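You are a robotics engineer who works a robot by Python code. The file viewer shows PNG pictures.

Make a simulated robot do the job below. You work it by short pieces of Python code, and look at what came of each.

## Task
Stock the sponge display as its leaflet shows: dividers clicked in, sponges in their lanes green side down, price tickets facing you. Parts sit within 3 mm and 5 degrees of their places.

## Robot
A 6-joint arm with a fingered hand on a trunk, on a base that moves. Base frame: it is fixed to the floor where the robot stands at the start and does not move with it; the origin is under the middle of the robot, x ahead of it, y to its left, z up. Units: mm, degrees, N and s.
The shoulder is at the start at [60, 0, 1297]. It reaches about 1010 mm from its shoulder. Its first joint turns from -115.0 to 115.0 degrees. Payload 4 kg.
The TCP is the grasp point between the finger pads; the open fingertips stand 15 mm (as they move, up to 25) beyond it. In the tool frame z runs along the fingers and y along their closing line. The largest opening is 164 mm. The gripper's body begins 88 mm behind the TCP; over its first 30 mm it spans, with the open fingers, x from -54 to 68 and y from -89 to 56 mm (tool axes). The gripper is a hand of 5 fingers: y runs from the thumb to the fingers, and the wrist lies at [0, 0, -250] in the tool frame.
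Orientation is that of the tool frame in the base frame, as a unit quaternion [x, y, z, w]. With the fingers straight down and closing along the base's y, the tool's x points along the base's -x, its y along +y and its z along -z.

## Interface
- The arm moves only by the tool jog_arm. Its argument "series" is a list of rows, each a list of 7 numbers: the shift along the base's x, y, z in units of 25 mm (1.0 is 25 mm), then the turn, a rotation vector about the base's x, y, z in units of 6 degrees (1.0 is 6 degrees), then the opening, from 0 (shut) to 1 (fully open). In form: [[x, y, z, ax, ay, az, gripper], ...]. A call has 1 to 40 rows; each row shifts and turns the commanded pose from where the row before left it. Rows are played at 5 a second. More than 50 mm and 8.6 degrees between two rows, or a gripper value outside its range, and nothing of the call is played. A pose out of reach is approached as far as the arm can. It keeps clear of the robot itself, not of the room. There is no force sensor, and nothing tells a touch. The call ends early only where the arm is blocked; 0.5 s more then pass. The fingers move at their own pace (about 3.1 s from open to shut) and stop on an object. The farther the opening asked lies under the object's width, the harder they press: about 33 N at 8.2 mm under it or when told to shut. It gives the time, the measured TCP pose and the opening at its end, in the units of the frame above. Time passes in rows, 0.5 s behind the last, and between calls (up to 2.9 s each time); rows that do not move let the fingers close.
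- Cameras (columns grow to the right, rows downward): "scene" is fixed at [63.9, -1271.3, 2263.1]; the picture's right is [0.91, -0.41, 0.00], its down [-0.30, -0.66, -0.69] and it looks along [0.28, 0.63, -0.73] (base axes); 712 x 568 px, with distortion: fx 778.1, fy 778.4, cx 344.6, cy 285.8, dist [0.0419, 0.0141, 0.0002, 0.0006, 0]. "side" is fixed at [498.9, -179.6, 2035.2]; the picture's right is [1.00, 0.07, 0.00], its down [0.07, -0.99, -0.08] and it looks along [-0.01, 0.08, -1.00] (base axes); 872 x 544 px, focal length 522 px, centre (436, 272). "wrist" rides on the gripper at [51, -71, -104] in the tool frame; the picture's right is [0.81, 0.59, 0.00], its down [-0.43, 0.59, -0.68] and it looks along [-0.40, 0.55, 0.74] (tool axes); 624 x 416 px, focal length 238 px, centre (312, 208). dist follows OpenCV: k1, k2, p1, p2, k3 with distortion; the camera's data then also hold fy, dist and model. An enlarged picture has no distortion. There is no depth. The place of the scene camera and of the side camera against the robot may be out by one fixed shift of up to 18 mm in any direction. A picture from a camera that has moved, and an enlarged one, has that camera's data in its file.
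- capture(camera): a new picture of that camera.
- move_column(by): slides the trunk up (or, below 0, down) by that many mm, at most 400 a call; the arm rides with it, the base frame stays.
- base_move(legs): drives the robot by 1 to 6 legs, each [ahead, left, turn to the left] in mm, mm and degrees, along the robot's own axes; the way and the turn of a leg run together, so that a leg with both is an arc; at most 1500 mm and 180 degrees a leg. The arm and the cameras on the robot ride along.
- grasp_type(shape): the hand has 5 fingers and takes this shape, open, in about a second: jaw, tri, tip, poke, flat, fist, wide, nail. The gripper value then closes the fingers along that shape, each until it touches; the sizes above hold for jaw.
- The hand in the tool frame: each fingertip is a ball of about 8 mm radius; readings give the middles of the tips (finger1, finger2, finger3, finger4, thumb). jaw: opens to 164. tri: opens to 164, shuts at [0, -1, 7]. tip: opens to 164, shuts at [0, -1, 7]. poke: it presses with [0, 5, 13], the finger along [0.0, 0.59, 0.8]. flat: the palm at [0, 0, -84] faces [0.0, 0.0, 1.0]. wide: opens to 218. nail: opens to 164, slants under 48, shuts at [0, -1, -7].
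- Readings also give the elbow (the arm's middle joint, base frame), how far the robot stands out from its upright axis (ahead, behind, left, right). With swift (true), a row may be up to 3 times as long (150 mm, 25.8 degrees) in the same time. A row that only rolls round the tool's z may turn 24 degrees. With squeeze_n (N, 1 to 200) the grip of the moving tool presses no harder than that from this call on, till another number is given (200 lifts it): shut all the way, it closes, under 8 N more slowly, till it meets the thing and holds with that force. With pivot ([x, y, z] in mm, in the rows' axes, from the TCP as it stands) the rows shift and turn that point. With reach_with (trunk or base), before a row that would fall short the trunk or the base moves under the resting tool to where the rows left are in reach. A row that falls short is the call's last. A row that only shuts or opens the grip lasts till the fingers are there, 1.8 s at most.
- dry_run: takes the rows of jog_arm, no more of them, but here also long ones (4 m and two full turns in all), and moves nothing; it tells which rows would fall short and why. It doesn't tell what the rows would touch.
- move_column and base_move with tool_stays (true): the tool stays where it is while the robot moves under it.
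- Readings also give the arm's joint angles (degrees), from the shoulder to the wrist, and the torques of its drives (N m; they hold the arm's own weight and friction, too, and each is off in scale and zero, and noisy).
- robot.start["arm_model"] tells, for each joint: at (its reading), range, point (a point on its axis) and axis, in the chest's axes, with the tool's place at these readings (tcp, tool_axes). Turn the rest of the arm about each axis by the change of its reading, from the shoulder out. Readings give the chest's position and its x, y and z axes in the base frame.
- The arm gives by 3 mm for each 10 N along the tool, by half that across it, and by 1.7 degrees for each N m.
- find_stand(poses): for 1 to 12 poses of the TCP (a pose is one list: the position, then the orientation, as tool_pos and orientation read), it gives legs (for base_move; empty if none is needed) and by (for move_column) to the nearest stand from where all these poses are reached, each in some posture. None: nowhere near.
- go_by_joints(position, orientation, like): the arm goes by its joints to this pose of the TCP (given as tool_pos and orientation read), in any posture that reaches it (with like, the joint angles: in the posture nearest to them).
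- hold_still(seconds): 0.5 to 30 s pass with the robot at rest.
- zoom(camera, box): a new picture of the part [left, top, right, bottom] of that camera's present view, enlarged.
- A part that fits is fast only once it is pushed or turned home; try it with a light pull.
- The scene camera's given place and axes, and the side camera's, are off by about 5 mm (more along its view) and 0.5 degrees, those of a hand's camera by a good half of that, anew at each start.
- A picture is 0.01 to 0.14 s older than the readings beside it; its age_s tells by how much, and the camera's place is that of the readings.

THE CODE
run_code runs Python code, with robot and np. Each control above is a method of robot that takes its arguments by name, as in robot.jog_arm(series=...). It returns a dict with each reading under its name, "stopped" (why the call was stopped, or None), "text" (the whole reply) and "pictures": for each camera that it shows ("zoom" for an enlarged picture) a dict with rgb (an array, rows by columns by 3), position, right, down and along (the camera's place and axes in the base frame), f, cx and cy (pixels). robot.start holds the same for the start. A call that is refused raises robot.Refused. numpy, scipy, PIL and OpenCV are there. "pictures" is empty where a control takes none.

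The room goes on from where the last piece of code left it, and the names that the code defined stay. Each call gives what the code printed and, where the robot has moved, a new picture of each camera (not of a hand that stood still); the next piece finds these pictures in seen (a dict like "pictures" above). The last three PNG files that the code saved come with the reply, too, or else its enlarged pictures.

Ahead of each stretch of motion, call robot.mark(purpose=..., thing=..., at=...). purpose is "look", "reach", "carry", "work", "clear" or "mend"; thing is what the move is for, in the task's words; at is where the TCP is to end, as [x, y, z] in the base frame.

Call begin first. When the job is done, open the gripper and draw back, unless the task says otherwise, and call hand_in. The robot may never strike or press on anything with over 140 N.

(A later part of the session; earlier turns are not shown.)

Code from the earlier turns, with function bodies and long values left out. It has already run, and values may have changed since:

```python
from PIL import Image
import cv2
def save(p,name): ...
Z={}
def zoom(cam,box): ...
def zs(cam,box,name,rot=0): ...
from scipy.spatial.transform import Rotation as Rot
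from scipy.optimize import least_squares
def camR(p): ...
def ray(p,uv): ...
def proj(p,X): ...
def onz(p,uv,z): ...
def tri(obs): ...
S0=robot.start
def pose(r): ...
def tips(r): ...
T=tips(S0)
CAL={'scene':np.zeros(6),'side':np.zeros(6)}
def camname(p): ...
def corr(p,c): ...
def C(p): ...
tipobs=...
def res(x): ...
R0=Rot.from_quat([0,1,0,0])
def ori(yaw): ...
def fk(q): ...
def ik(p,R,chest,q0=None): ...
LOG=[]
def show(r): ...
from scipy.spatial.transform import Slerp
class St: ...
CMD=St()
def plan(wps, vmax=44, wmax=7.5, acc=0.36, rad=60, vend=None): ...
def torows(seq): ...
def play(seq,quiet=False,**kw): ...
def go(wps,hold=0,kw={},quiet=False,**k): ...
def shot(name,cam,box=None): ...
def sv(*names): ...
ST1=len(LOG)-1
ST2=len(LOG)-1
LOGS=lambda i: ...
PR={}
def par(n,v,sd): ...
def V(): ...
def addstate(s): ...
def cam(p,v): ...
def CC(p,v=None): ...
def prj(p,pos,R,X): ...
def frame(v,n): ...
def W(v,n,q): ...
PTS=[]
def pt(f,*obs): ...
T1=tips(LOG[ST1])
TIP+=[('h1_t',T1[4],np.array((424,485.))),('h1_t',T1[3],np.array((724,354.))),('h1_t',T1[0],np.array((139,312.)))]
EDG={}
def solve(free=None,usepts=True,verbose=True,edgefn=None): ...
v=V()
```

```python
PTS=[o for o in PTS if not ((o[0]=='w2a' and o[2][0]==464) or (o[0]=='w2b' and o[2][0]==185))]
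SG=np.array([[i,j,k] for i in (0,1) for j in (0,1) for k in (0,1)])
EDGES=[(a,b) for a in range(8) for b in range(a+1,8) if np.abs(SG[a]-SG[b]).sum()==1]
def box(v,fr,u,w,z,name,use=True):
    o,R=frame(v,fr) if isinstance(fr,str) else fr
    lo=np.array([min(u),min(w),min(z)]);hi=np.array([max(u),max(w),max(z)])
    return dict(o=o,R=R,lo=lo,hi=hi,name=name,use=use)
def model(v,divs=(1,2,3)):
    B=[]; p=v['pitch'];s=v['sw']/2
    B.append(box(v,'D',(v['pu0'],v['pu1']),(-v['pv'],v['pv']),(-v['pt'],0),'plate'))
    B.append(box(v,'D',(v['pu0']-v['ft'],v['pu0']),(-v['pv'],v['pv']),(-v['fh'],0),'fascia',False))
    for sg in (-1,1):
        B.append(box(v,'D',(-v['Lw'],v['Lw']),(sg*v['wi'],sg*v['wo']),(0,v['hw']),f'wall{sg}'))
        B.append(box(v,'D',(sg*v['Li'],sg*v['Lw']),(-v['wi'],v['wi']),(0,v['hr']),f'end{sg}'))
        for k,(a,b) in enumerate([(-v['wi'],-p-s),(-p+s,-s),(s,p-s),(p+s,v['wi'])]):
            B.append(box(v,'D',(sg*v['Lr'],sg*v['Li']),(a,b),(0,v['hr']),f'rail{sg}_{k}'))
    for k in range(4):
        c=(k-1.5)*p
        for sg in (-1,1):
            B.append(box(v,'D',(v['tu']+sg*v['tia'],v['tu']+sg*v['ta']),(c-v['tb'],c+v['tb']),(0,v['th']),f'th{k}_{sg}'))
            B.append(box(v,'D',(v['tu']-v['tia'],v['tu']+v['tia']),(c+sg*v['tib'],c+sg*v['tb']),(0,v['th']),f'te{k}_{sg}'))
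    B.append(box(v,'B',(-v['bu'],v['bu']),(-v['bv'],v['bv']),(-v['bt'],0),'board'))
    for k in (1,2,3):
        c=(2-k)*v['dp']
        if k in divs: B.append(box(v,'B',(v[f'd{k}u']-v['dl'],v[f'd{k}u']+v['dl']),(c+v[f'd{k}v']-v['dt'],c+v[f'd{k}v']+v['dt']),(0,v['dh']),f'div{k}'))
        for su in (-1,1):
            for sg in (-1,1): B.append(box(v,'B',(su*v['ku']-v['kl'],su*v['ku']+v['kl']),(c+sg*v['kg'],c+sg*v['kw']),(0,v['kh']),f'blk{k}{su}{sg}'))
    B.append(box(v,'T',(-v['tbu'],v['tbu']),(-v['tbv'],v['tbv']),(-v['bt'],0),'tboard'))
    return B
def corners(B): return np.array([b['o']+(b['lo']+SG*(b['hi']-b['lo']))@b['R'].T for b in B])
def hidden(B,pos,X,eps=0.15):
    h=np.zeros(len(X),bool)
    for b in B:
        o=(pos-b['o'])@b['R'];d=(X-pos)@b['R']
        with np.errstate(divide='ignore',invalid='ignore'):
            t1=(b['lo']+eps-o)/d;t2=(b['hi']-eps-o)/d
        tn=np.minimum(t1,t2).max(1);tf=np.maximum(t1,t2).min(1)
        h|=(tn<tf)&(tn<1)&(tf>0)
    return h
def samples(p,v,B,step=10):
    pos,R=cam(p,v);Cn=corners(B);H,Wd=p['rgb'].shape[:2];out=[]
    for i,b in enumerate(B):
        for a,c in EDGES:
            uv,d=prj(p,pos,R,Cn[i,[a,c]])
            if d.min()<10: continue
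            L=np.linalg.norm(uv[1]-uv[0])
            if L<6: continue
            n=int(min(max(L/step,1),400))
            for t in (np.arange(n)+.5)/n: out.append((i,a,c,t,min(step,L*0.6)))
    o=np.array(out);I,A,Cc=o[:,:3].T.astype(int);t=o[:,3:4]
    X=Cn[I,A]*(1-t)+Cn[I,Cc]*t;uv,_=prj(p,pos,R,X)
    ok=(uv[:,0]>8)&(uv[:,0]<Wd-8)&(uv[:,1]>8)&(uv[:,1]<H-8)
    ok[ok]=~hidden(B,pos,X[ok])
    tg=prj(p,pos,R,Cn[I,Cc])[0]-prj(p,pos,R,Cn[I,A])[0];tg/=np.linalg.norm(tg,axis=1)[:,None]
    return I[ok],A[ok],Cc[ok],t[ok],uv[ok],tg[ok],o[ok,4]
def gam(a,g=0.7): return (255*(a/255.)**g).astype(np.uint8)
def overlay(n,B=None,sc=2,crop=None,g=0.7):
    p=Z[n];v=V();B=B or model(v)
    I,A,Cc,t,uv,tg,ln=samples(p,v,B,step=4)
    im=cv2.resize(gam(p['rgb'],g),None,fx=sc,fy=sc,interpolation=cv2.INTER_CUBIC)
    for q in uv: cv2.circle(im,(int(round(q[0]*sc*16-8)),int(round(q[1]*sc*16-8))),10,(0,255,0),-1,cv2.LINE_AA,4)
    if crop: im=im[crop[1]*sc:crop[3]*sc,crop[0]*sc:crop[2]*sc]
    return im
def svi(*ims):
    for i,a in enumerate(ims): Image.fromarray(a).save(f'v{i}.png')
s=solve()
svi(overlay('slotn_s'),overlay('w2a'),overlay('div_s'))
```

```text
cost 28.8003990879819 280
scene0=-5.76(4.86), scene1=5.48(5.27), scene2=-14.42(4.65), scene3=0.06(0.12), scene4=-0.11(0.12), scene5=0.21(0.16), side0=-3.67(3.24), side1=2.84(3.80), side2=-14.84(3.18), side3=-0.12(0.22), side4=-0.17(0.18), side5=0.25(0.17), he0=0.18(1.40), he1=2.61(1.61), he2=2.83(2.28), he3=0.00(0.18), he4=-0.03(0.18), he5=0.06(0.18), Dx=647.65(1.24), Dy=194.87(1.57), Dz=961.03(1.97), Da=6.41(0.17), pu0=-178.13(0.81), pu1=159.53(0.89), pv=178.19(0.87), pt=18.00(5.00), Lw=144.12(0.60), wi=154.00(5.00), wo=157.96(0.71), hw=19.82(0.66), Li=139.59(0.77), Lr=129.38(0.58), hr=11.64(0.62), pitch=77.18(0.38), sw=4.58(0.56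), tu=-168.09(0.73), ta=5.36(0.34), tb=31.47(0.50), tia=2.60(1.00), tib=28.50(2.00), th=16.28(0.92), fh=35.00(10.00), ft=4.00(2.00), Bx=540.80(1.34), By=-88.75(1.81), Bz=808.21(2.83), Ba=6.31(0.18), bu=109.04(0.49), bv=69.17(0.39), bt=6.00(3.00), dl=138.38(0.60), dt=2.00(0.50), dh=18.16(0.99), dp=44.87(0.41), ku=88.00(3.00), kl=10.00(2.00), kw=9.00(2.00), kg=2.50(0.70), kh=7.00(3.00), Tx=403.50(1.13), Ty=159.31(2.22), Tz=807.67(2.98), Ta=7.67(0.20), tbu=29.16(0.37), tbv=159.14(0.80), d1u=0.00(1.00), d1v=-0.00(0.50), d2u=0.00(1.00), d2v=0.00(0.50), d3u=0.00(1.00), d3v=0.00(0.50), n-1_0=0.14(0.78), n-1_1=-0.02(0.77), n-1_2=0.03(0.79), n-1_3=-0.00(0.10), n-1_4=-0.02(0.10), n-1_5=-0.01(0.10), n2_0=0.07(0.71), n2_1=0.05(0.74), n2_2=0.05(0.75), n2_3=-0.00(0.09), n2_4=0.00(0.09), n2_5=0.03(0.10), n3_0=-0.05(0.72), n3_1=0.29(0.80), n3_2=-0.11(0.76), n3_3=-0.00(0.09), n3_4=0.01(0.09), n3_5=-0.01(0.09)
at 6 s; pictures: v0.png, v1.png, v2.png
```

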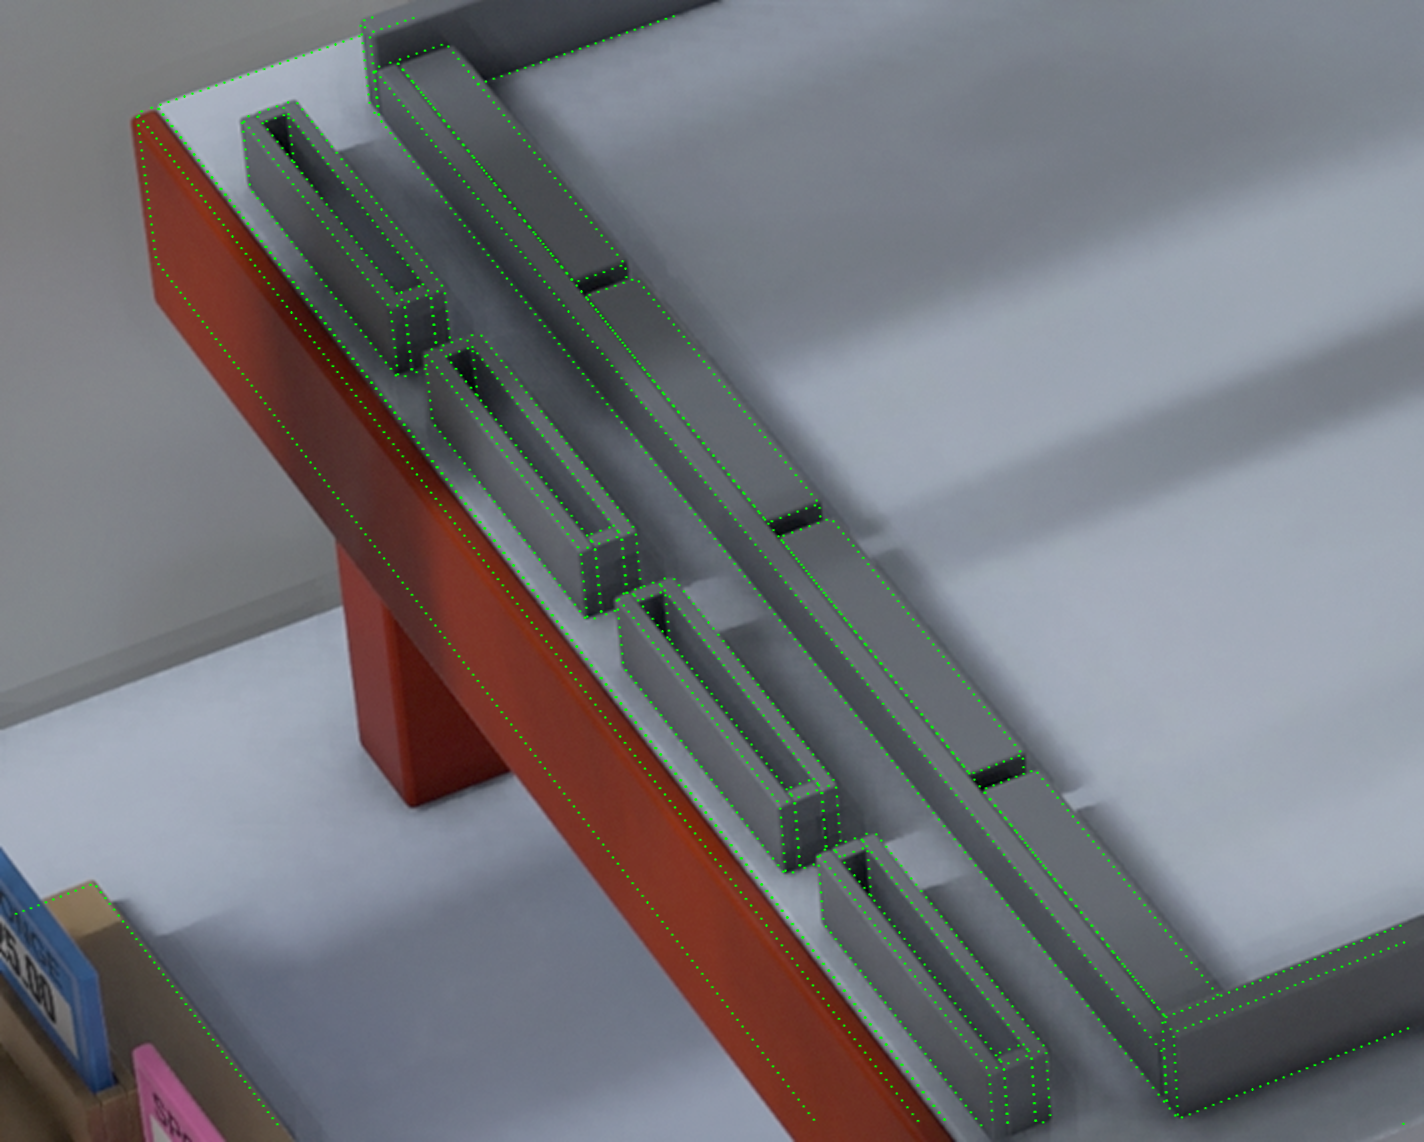

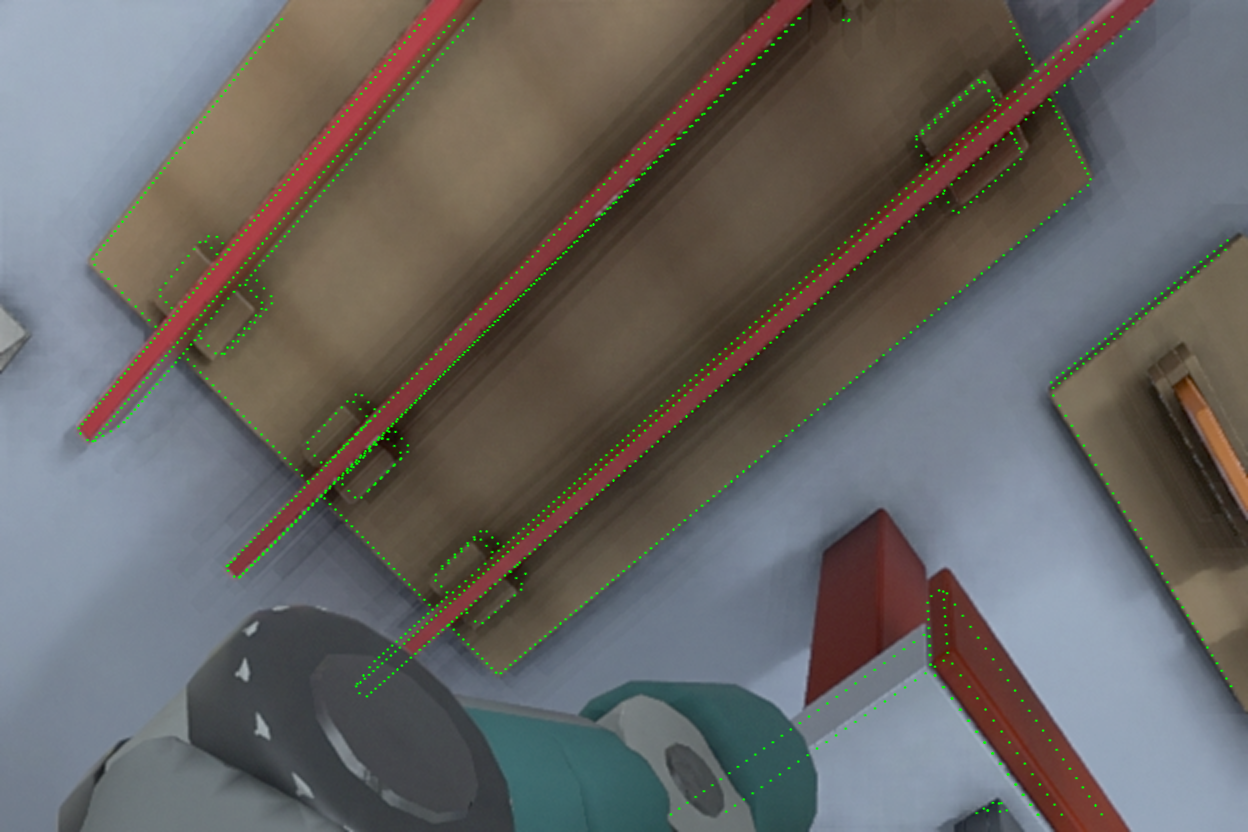

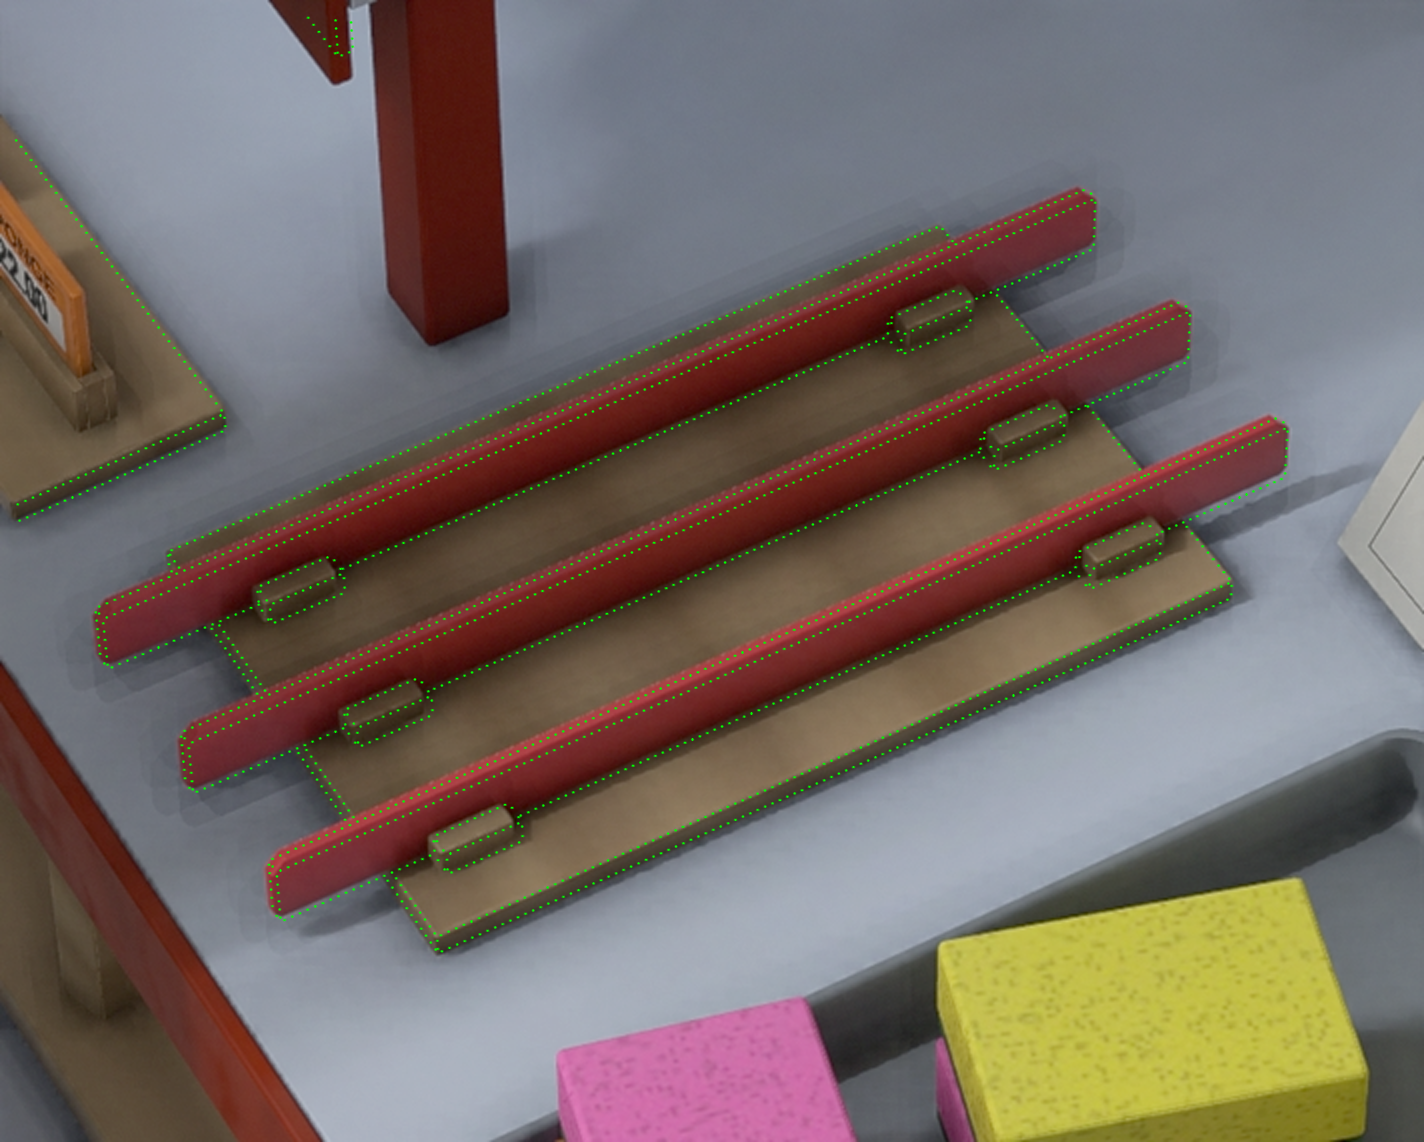

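```python
from scipy.ndimage import map_coordinates, gaussian_filter1d
def measure(n,B,v,rng=4,thr=2.0,only=None,step=12):
    p=Z[n]
    if 'lin' not in p: p['lin']=np.sqrt(p['rgb'].astype(np.float32))*16
    I,A,Cc,t,uv,tg,ln=samples(p,v,B,step=step)
    ok=np.array([B[i]['use'] and (only is None or only(B[i]['name'])) for i in I],bool)
    I,A,Cc,t,uv,tg,ln=[a[ok] for a in (I,A,Cc,t,uv,tg,ln)]
    nr=np.c_[-tg[:,1],tg[:,0]]
    ds=np.arange(-rng-2,rng+2.01,0.25); al=np.linspace(-.5,.5,9)
    Q=uv[:,None,None]+nr[:,None,None]*ds[None,:,None,None]+tg[:,None,None]*(al[None,:]*ln[:,None])[:,None,:,None]-0.5
    prof=np.stack([map_coordinates(p['lin'][...,c],[Q[...,1],Q[...,0]],order=1,mode='nearest').mean(2) for c in range(3)],-1)
    g=np.linalg.norm(gaussian_filter1d(prof,2.5,axis=1,order=1),axis=2)*4/np.sqrt(3)
    j=np.argmax(g[:,8:-8],1)+8; ar=np.arange(len(j)); pk=g[ar,j]
    ok=(pk>thr)&(pk>=g[ar,j-1])&(pk>=g[ar,j+1])&(j>8)&(j<len(ds)-9)
    off=ds[j]+0.25*0.5*(g[ar,j-1]-g[ar,j+1])/(g[ar,j-1]-2*pk+g[ar,j+1]-1e-9)
    # an edge belongs to the nearest parallel model edge only
    m=uv+nr*off[:,None]
    for i in np.where(ok)[0]:
        d=m[i]-uv; par_=np.abs((tg*tg[i]).sum(1))>0.95; al_=np.abs((d*tg).sum(1))<step*0.7; pe=np.abs((d*nr).sum(1))
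        if (par_&al_&(pe<abs(off[i])-0.05)).any(): ok[i]=False
    # leave out the robot's teal parts
    rgb=p['rgb'].astype(int); teal=((rgb[...,1]>rgb[...,0]+18)&(abs(rgb[...,1]-rgb[...,2])<14)).astype(np.uint8); teal=cv2.dilate(cv2.morphologyEx(teal,cv2.MORPH_OPEN,np.ones((3,3))),np.ones((15,15)))
    ok&=teal[uv[:,1].astype(int),uv[:,0].astype(int)]==0
    return dict(I=I[ok],A=A[ok],C=Cc[ok],t=t[ok],m=m[ok],nr=nr[ok],w=np.minimum(pk[ok]/8,1),off=off[ok])
PICM={}  # picture -> dividers in the rack
def edgefn(v,gc):
    r=[];cache={}
    for n,e in EDG.items():
        key=PICM[n]
        if key not in cache: cache[key]=corners(model(v,key))
        Cn=cache[key];X=Cn[e['I'],e['A']]*(1-e['t'])+Cn[e['I'],e['C']]*e['t']
        r.append(((prj(Z[n],*gc(n),X)[0]-e['m'])*e['nr']).sum(1)*e['w']/1.0)
    return r
def refit(rng,free=None,verbose=True):
    v=V()
    for n,key in PICM.items(): EDG[n]=measure(n,model(v,key),v,rng=rng)
    s=solve(edgefn=edgefn,free=free,verbose=verbose)
    if verbose:
        v=V(); rr=edgefn(v,lambda n:cam(Z[n],v)); print({n:(len(x),round(float(np.median(np.abs(x))),2)) for n,x in zip(EDG,rr)})
for n in ['disp_t','disp_s','div_s','div_t','tick_s','slotn_s','slotf_s','slotn_t','w0','w1a','w1b','w2a','w2b','w2c','h1_t']: PICM[n]=(1,2,3)
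shot('slotf_t','side',[500,45,645,135]);shot('slotf_t2','side',[500,135,645,225]); PICM['slotf_t']=PICM['slotf_t2']=(1,2,3)
for k,x in dict(ku=89,kl=9.5,kh=6,fh=45,ft=5).items(): PR[k][0]=PR[k][1]=x
import time;t0=time.time()
refit(4,verbose=False);refit(2.5);print(time.time()-t0)
```

```text
cost 807.4990009051498 8605
scene0=-0.65(3.56), scene1=2.74(4.24), scene2=-14.72(3.10), scene3=0.14(0.02), scene4=0.05(0.02), scene5=0.31(0.13), side0=-1.00(1.05), side1=-1.78(1.40), side2=-14.42(2.48), side3=0.13(0.03), side4=-0.00(0.02), side5=0.25(0.13), he0=1.45(0.88), he1=3.01(0.76), he2=4.70(1.48), he3=-0.12(0.07), he4=0.02(0.11), he5=0.01(0.11), Dx=647.44(0.86), Dy=196.15(1.14), Dz=960.21(1.44), Da=6.39(0.13), pu0=-178.86(0.52), pu1=159.86(0.47), pv=178.91(0.52), pt=22.37(0.20), Lw=144.18(0.42), wi=153.58(0.45), wo=159.11(0.46), hw=19.17(0.08), Li=140.22(0.41), Lr=128.69(0.37), hr=11.34(0.06), pitch=77.68(0.23), sw=4.98(0.10), tu=-168.43(0.49), ta=5.61(0.03), tb=31.78(0.10), tia=2.66(0.02), tib=28.76(0.11), th=15.71(0.08), fh=45.00(10.00), ft=5.00(2.00), Bx=539.96(0.85), By=-88.49(1.21), Bz=808.44(1.76), Ba=6.37(0.13), bu=109.37(0.32), bv=69.50(0.20), bt=7.31(0.13), dl=138.84(0.42), dt=1.89(0.02), dh=19.75(0.10), dp=44.82(0.14), ku=89.67(0.27), kl=9.90(0.07), kw=8.93(0.06), kg=2.52(0.09), kh=7.41(0.15), Tx=402.49(0.54), Ty=160.11(1.04), Tz=808.58(1.77), Ta=7.85(0.14), tbu=29.91(0.09), tbv=159.14(0.47), d1u=-0.06(0.18), d1v=0.20(0.07), d2u=-0.12(0.19), d2v=0.16(0.04), d3u=-0.06(0.20), d3v=0.14(0.07), n-1_0=-0.11(0.59), n-1_1=0.14(0.61), n-1_2=0.02(0.57), n-1_3=-0.02(0.07), n-1_4=-0.05(0.08), n-1_5=-0.02(0.08), n2_0=0.35(0.56), n2_1=-0.17(0.58), n2_2=0.31(0.53), n2_3=0.06(0.08), n2_4=0.06(0.07), n2_5=0.12(0.08), n3_0=-0.18(0.62), n3_1=0.52(0.71), n3_2=-0.39(0.57), n3_3=-0.06(0.07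), n3_4=-0.00(0.07), n3_5=-0.07(0.08)
{'disp_t': (884, 0.23), 'disp_s': (718, 0.19), 'div_s': (651, 0.27), 'div_t': (695, 0.25), 'tick_s': (422, 0.29), 'slotn_s': (693, 0.33), 'slotf_s': (411, 0.25), 'slotn_t': (598, 0.41), 'w0': (382, 0.28), 'w1a': (304, 0.33), 'w1b': (432, 0.28), 'w2a': (419, 0.2), 'w2b': (260, 0.23), 'w2c': (184, 0.27), 'h1_t': (434, 0.39), 'slotf_t': (402, 0.29), 'slotf_t2': (436, 0.27)}
34.62704110145569
at 6 s; pictures: 040_zoom.png, 041_zoom.png
```

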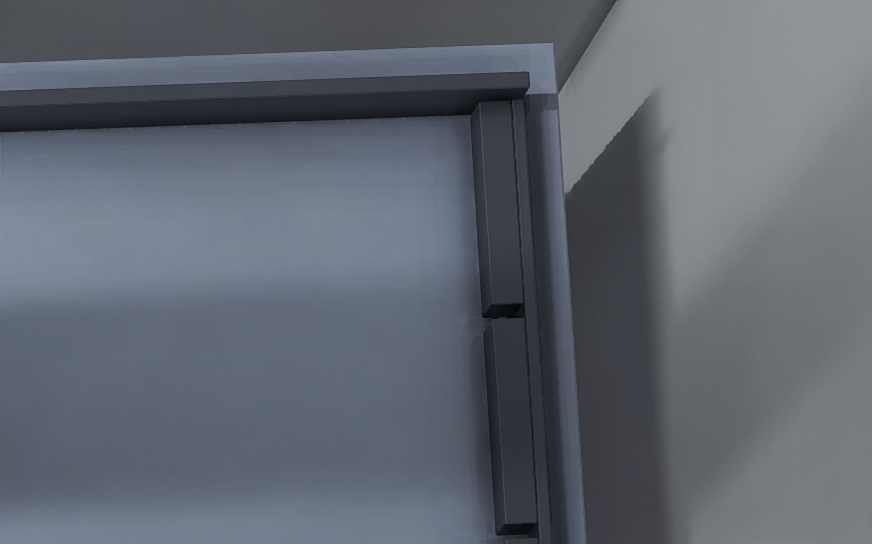

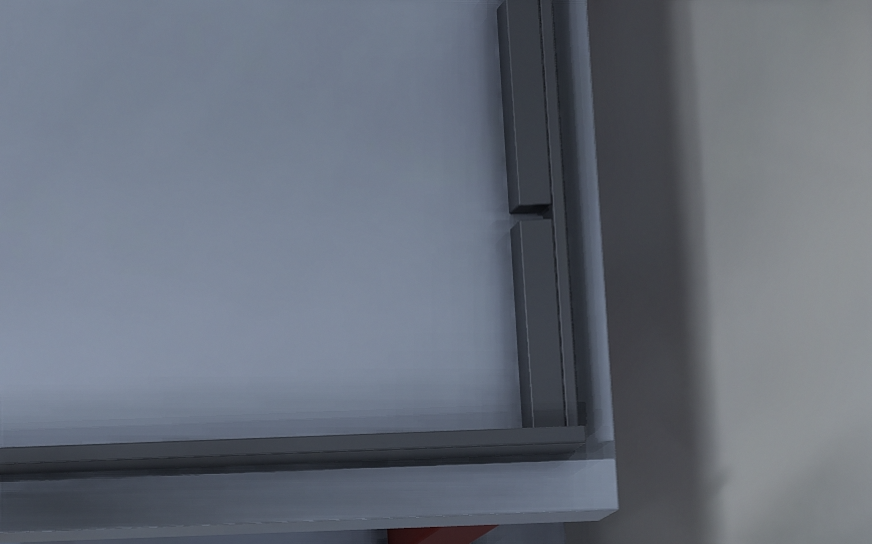

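```python
v=V(); g3=W(v,'B',[0,-45,20]); print(g3)
r=go([([g3[0],g3[1],1000],ori(6.4),34),([g3[0],g3[1],868],None,34)],rad=80)
ST3=len(LOG)-1; addstate(ST3)
shot('w3','wrist'); shot('w3a','wrist',[230,110,430,243]); shot('w3b','wrist',[380,0,624,163]); shot('w3c','wrist',[60,160,260,293])
shot('h3_s','scene',[265,240,395,350]); shot('h3_t','side',[385,230,530,330])
svi(overlay('w3',sc=2),overlay('w3a'),overlay('h3_s'))
```

```text
[ 544.96 -133.21  828.44]
t 8.7 pos [ 543.1 -134.6  866.1] rot [0.   0.23 6.54] open 34.0 stopped None
  tips [[108.0, -36.2, -6.0], [15.5, 20.3, 6.6], [-15.1, 19.9, 7.3], [-108.4, -35.2, -6.1], [-0.1, -25.3, 7.7]]
  q [14.1, 38.9, 0.0, 113.3, -0.3, 27.9, -110.3] tau [1.12, -18.43, 0.59, -4.91, -0.14, -0.02, -0.08] chest [22.1, -19.3, 1207.2]
  meas-cmd [-1.86 -1.39 -1.9 ] [-0.01  0.23  0.14] rows 9 open 34.0
at 9 s; pictures: scene, wrist, side, v0.png, v1.png, v2.png
```

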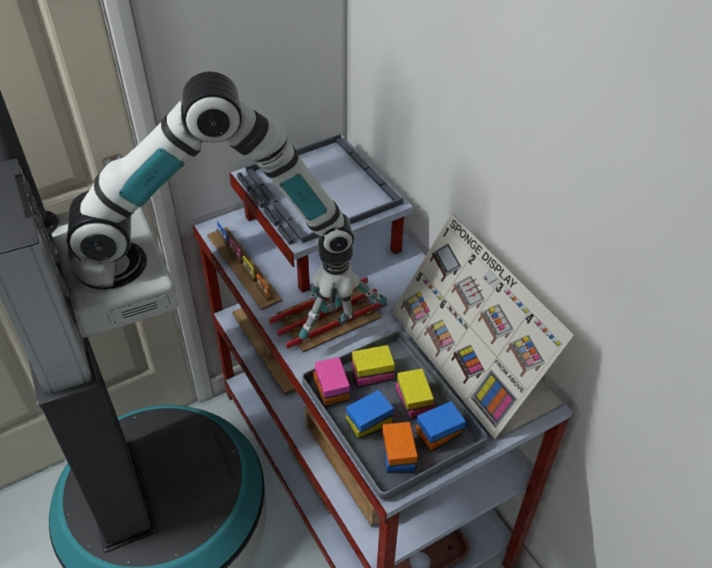

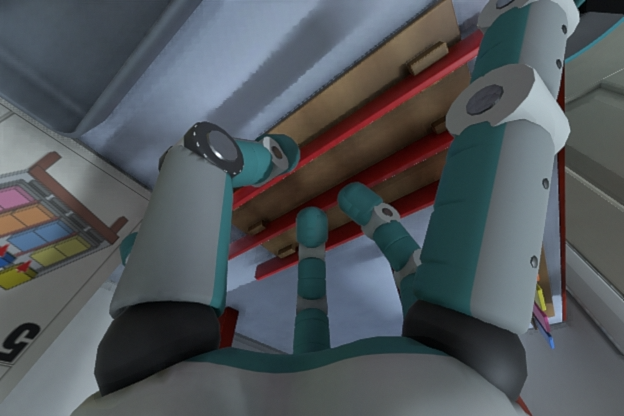

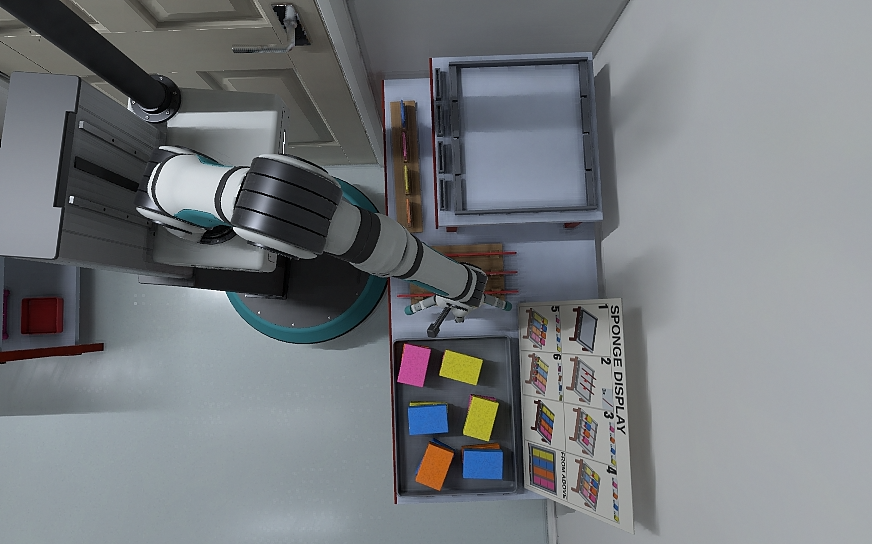

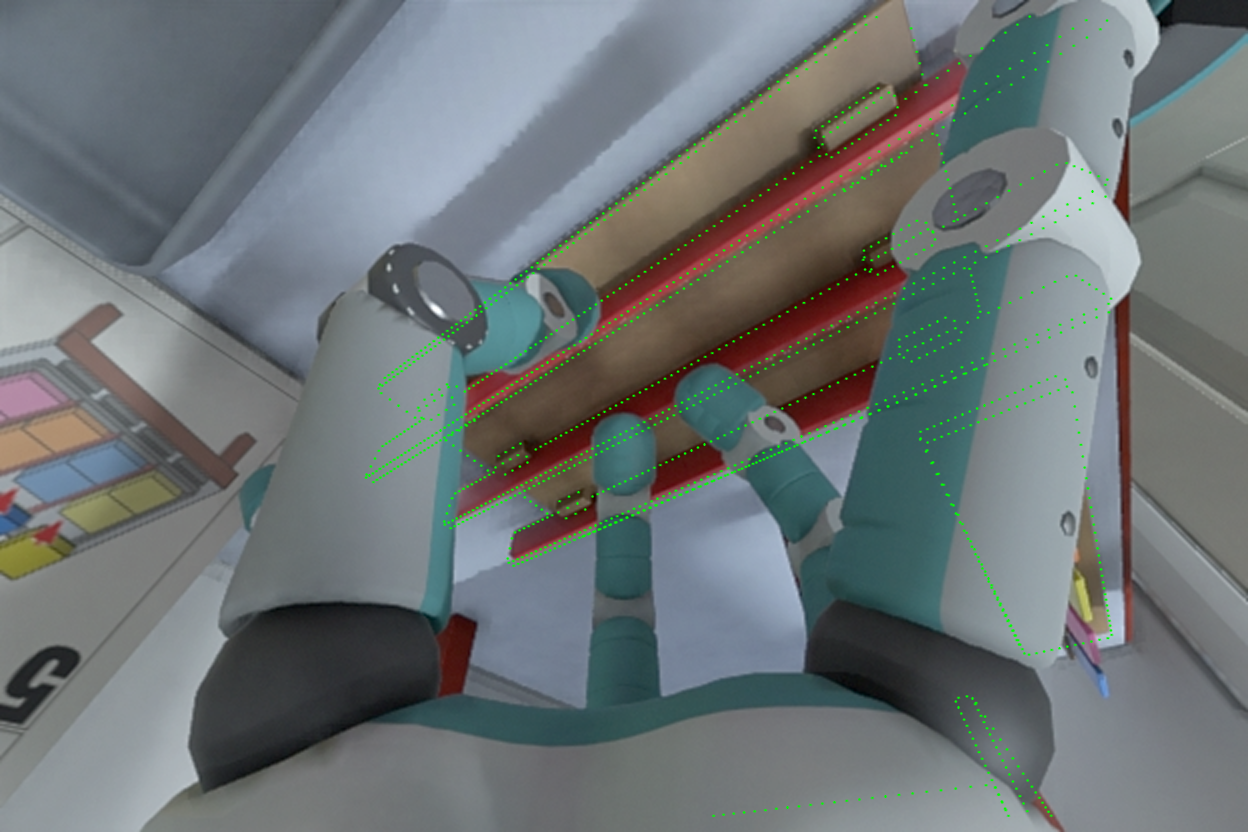

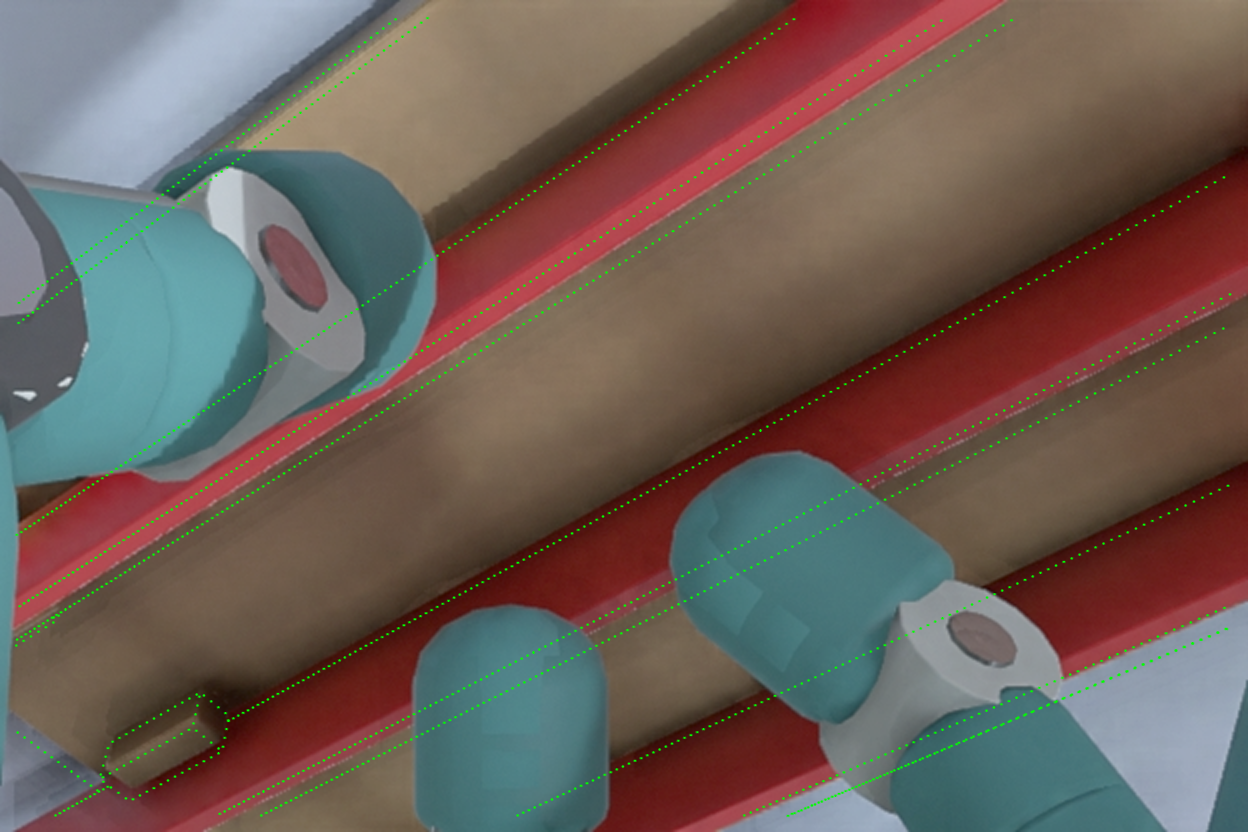

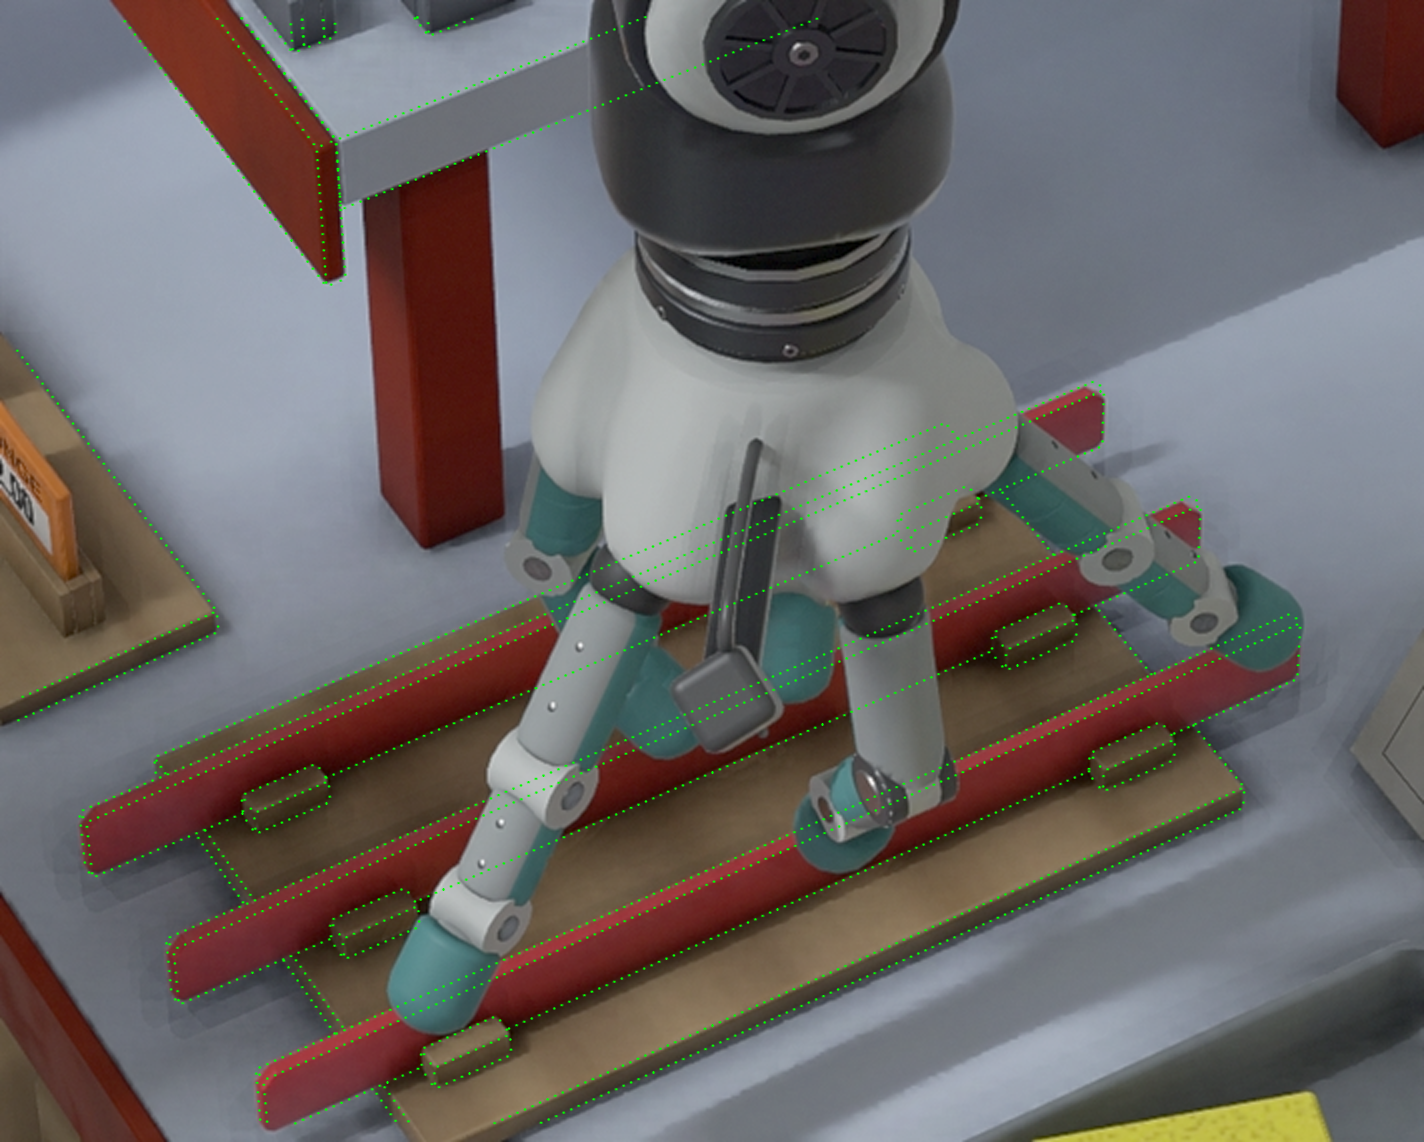

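```python
for k,x,sd in [('dp',45,.05),('bu',110,.15),('bv',70,.15),('pitch',78,.1),('tbv',160,.2)]: PR[k][1]=x;PR[k][2]=sd
pt(lambda v:W(v,'B',[v['dl'],v['dp']+2,v['dh']]),('w3',(257,280)))
pt(lambda v:W(v,'B',[-v['bu'],-v['bv'],0]),('w3',(452,-1)))
pt(lambda v:W(v,'B',[v['ku']+v['kl'],-v['kw'],v['kh']]),('w3a',(54,375)))
T3=tips(LOG[ST3])
TIP+=[('h3_s',T3[0],np.array((221,492.))),('h3_s',T3[4],np.array((422,412.))),('h3_s',T3[3],np.array((627,311.)))]
# first pull the new state in on the wide picture, then the sharp ones
def track(st,names,key,rngs=(3,2),B=None):
    for rng in rngs:
        v=V();BB=B or model(v,key);Cn=corners(BB);E={n:measure(n,BB,v,rng=rng) for n in names}
        def res(x):
            vv=dict(v);vv.update({f'n{st}_{i}':x[i] for i in range(6)});r=[x/np.array([2,2,2,.25,.25,.25])]
            for n,e in E.items():
                X=Cn[e['I'],e['A']]*(1-e['t'])+Cn[e['I'],e['C']]*e['t']
                r.append(((prj(Z[n],*cam(Z[n],vv),X)[0]-e['m'])*e['nr']).sum(1)*e['w']/0.7)
            return np.concatenate(r)
        s=least_squares(res,[v[f'n{st}_{i}'] for i in range(6)],loss='cauchy')
        for i in range(6): PR[f'n{st}_{i}'][0]=s.x[i]
        print(rng,s.x,len(s.fun),np.median(abs(s.fun))*.7)
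track(ST3,['w3'],(1,2,3),(3,2,1.5)); track(ST3,['w3a','w3b','w3c'],(1,2,3),(4,2.5))
for n in ['w3a','w3b','w3c']: PICM[n]=(1,2,3)
refit(2.5)
svi(overlay('w3a'),overlay('w3b'))
print(proj(CC('w3a'),T3)*2); print(proj(CC('h3_s'),T3)*2)
```

```text
3 [ 5.18  1.94  7.12 -1.13  0.84  0.4 ] 129 0.35214682163227307
2 [ 4.72  1.86  6.48 -0.96  0.78  0.32] 166 0.26949889566177154
1.5 [ 3.76  1.41  4.93 -0.58  0.64  0.2 ] 164 0.26907865722677027
4 [ 1.28  1.09  2.81 -0.21  0.19 -0.1 ] 521 0.40233523745149685
2.5 [ 0.81  1.04  2.53 -0.15  0.09 -0.17] 530 0.4109788698578165
cost 890.8684350368826 9144
scene0=-4.38(2.59), scene1=-4.15(1.54), scene2=-9.98(1.43), scene3=0.14(0.02), scene4=0.06(0.02), scene5=0.23(0.10), side0=-1.05(0.84), side1=-3.90(1.09), side2=-10.87(1.31), side3=0.14(0.03), side4=0.00(0.02), side5=0.17(0.10), he0=1.26(0.75), he1=2.41(0.68), he2=4.17(1.49), he3=-0.12(0.06), he4=0.09(0.09), he5=-0.09(0.10), Dx=648.55(0.56), Dy=195.97(1.08), Dz=958.53(1.16), Da=6.31(0.10), pu0=-179.75(0.14), pu1=160.65(0.12), pv=179.82(0.14), pt=22.47(0.19), Lw=144.90(0.11), wi=154.36(0.12), wo=159.93(0.12), hw=19.26(0.06), Li=140.92(0.10), Lr=129.33(0.10), hr=11.39(0.05), pitch=78.07(0.06), sw=5.01(0.10), tu=-169.27(0.13), ta=5.64(0.02), tb=31.93(0.05), tia=2.68(0.02), tib=28.90(0.08), th=15.79(0.07), fh=45.00(10.00), ft=5.00(2.00), Bx=540.12(0.61), By=-89.96(1.04), Bz=806.04(1.20), Ba=6.30(0.10), bu=109.89(0.09), bv=69.89(0.06), bt=7.31(0.13), dl=139.63(0.15), dt=1.85(0.01), dh=19.68(0.06), dp=45.02(0.04), ku=90.16(0.09), kl=9.95(0.05), kw=8.99(0.05), kg=2.61(0.07), kh=7.40(0.11), Tx=402.32(0.53), Ty=160.16(1.02), Tz=806.09(1.21), Ta=7.77(0.11), tbu=30.07(0.04), tbv=159.97(0.13), d1u=0.11(0.18), d1v=0.26(0.05), d2u=-0.12(0.17), d2v=0.20(0.04), d3u=-0.03(0.20), d3v=0.16(0.05), n-1_0=-0.27(0.58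), n-1_1=0.73(0.67), n-1_2=0.14(0.53), n-1_3=-0.01(0.07), n-1_4=-0.05(0.07), n-1_5=0.01(0.07), n2_0=0.20(0.53), n2_1=0.27(0.54), n2_2=0.00(0.50), n2_3=0.07(0.07), n2_4=0.05(0.06), n2_5=0.16(0.07), n3_0=-0.26(0.50), n3_1=0.01(0.49), n3_2=-0.93(0.51), n3_3=-0.07(0.06), n3_4=-0.02(0.06), n3_5=-0.03(0.07), n4_0=0.53(0.62), n4_1=-0.44(0.53), n4_2=0.50(0.54), n4_3=-0.01(0.07), n4_4=0.03(0.07), n4_5=-0.16(0.08)
{'disp_t': (885, 0.24), 'disp_s': (719, 0.19), 'div_s': (637, 0.31), 'div_t': (694, 0.28), 'tick_s': (424, 0.29), 'slotn_s': (692, 0.32), 'slotf_s': (411, 0.24), 'slotn_t': (603, 0.41), 'w0': (382, 0.28), 'w1a': (306, 0.32), 'w1b': (432, 0.27), 'w2a': (425, 0.21), 'w2b': (260, 0.25), 'w2c': (184, 0.27), 'h1_t': (435, 0.39), 'slotf_t': (403, 0.3), 'slotf_t2': (433, 0.26), 'w3a': (307, 0.26), 'w3b': (137, 0.35), 'w3c': (77, 0.42)}
[[1947.23 -970.31]
 [ 746.23  559.3 ]
 [ 489.43  683.35]
 [-556.61  845.5 ]
 [ 311.53  300.79]]
[[ 442.84  998.32]
 [ 680.29  716.1 ]
 [ 795.56  669.69]
 [1263.41  631.67]
 [ 838.16  821.54]]
at 9 s; pictures: v0.png, v1.png
```

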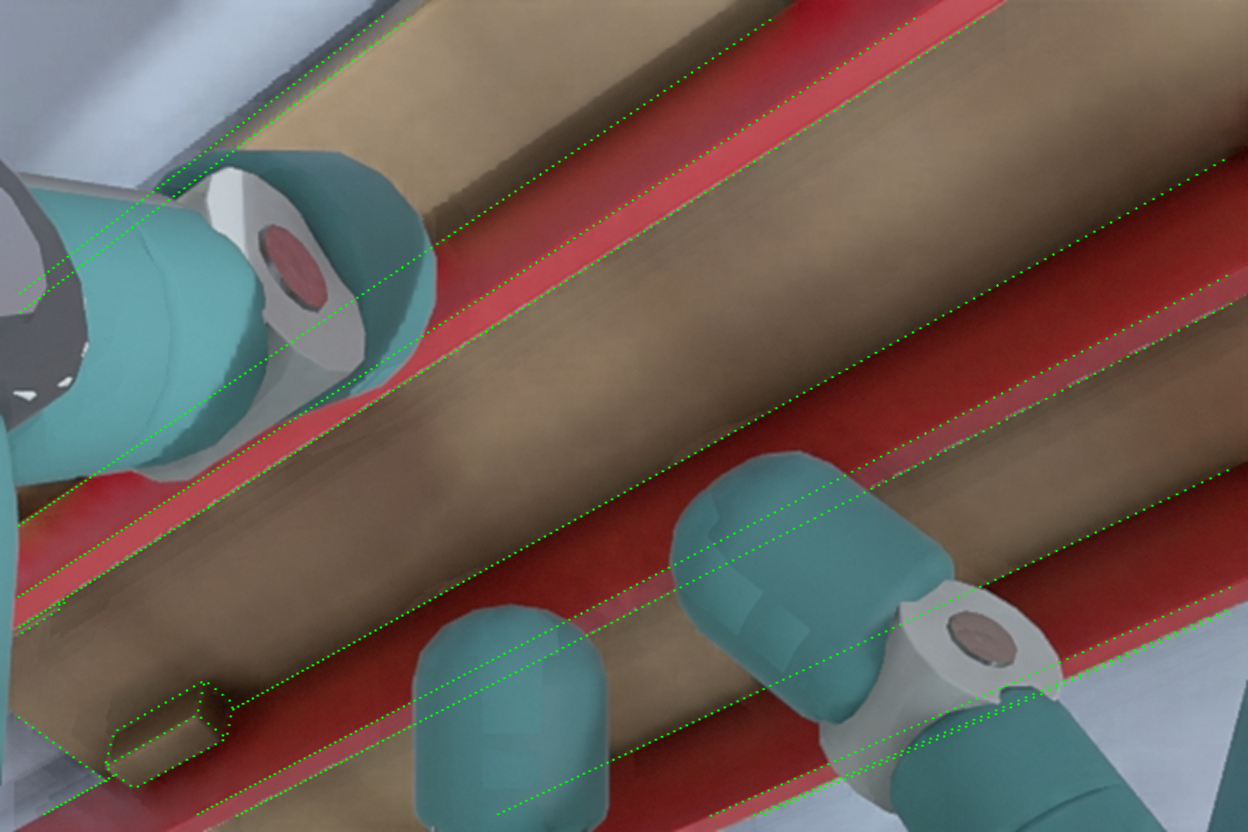

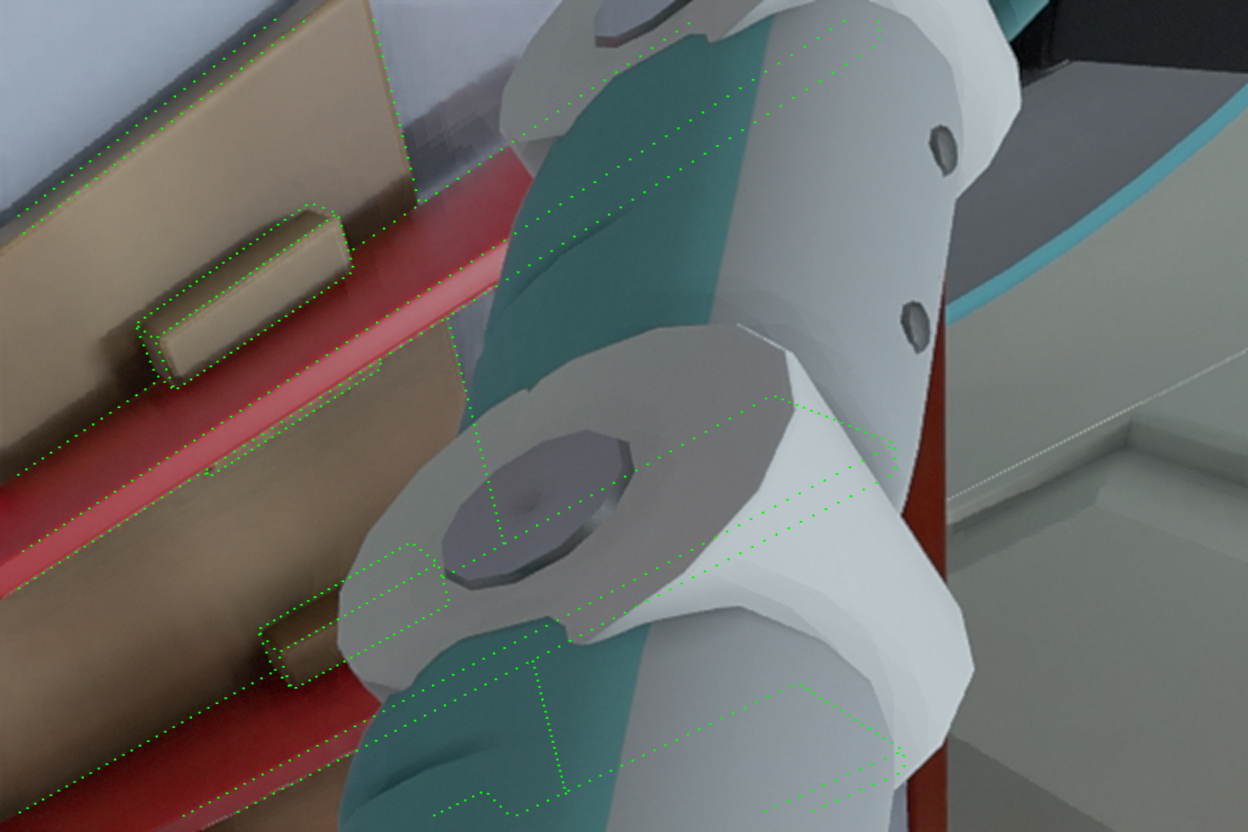

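```python
c36,s36=np.cos(np.radians(36)),np.sin(np.radians(36))
def HEn(rho=87.4,zc=-104,el=42.6):
    e=np.radians(el); rt=np.array([c36,s36,0]); al=np.array([-s36*np.sin(e),c36*np.sin(e),np.cos(e)]); dn=np.cross(al,rt)
    return np.array([rho*s36,-rho*c36,zc]),np.array([rt,dn,al])
HEc,HER=HEn()
def tooltrue(n,v=None):
    pos,R=cam(Z[n],v or V()); Rt=R.T@HER; return pos-Rt@HEc,Rot.from_matrix(Rt)
def rv(R): return (R*R0.inv()).as_rotvec(degrees=True)
for n in ['w0','w1a','w2a','w3a']:
    r=LOGS(Z[n]['st']); p,R=tooltrue(n); pm,Rm=pose(r)
    print(n,p,rv(R),'true-meas',p-pm,rv(R)-rv(Rm),'given cam in tool',Rm.inv().apply(Z[n]['position']-pm), ('true-cmd',p-r['cmd'][0],rv(R)-rv(r['cmd'][1])) if 'cmd' in r else '')
def tipimg(n,sc=2):
    p=Z[n];im=cv2.resize(gam(p['rgb']),None,fx=sc,fy=sc,interpolation=cv2.INTER_CUBIC)
    uv,d=prj(p,HEc,HER,np.array(LOGS(p['st'])['fingertips']))
    for q,dd in zip(uv,d): cv2.circle(im,(int(q[0]*sc),int(q[1]*sc)),int(8*p['f']/dd*sc),(255,255,0),1,cv2.LINE_AA)
    return im
Z['w0f']=dict(S0['pictures']['wrist'],cam='wrist',st=-1)
svi(tipimg('w3a'),tipimg('w0f'))
```

```text
w0 [ 374.87  187.95 1231.61] [-0.14  0.12 -0.09] true-meas [ 0.47  2.85 -2.39] [-0.03  0.12 -0.09] given cam in tool [  52.2   -72.91 -103.05] 
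w1a [ 395.89  167.69 1142.35] [-0.13  0.16 -0.02] true-meas [-0.71  3.89 -2.75] [-0.01  0.16 -0.02] given cam in tool [  53.7   -71.51 -102.86] 
w2a [ 488.7   -17.31 1081.98] [-0.38  0.06  5.97] true-meas [-0.4   4.19 -2.82] [-0.15  0.06  0.01] given cam in tool [  52.61  -70.74 -103.81] ('true-cmd', array([-1.3 ,  2.69, -3.02]), array([-0.38,  0.06, -0.23]))
w3a [ 542.19 -132.35  864.47] [-0.21  0.13  6.36] true-meas [-0.91  2.25 -1.63] [-0.21 -0.1  -0.18] given cam in tool [  54.54  -71.78 -103.5 ] ('true-cmd', array([-2.77,  0.87, -3.53]), array([-0.21,  0.13, -0.04]))
at 9 s; pictures: v0.png, v1.png
```

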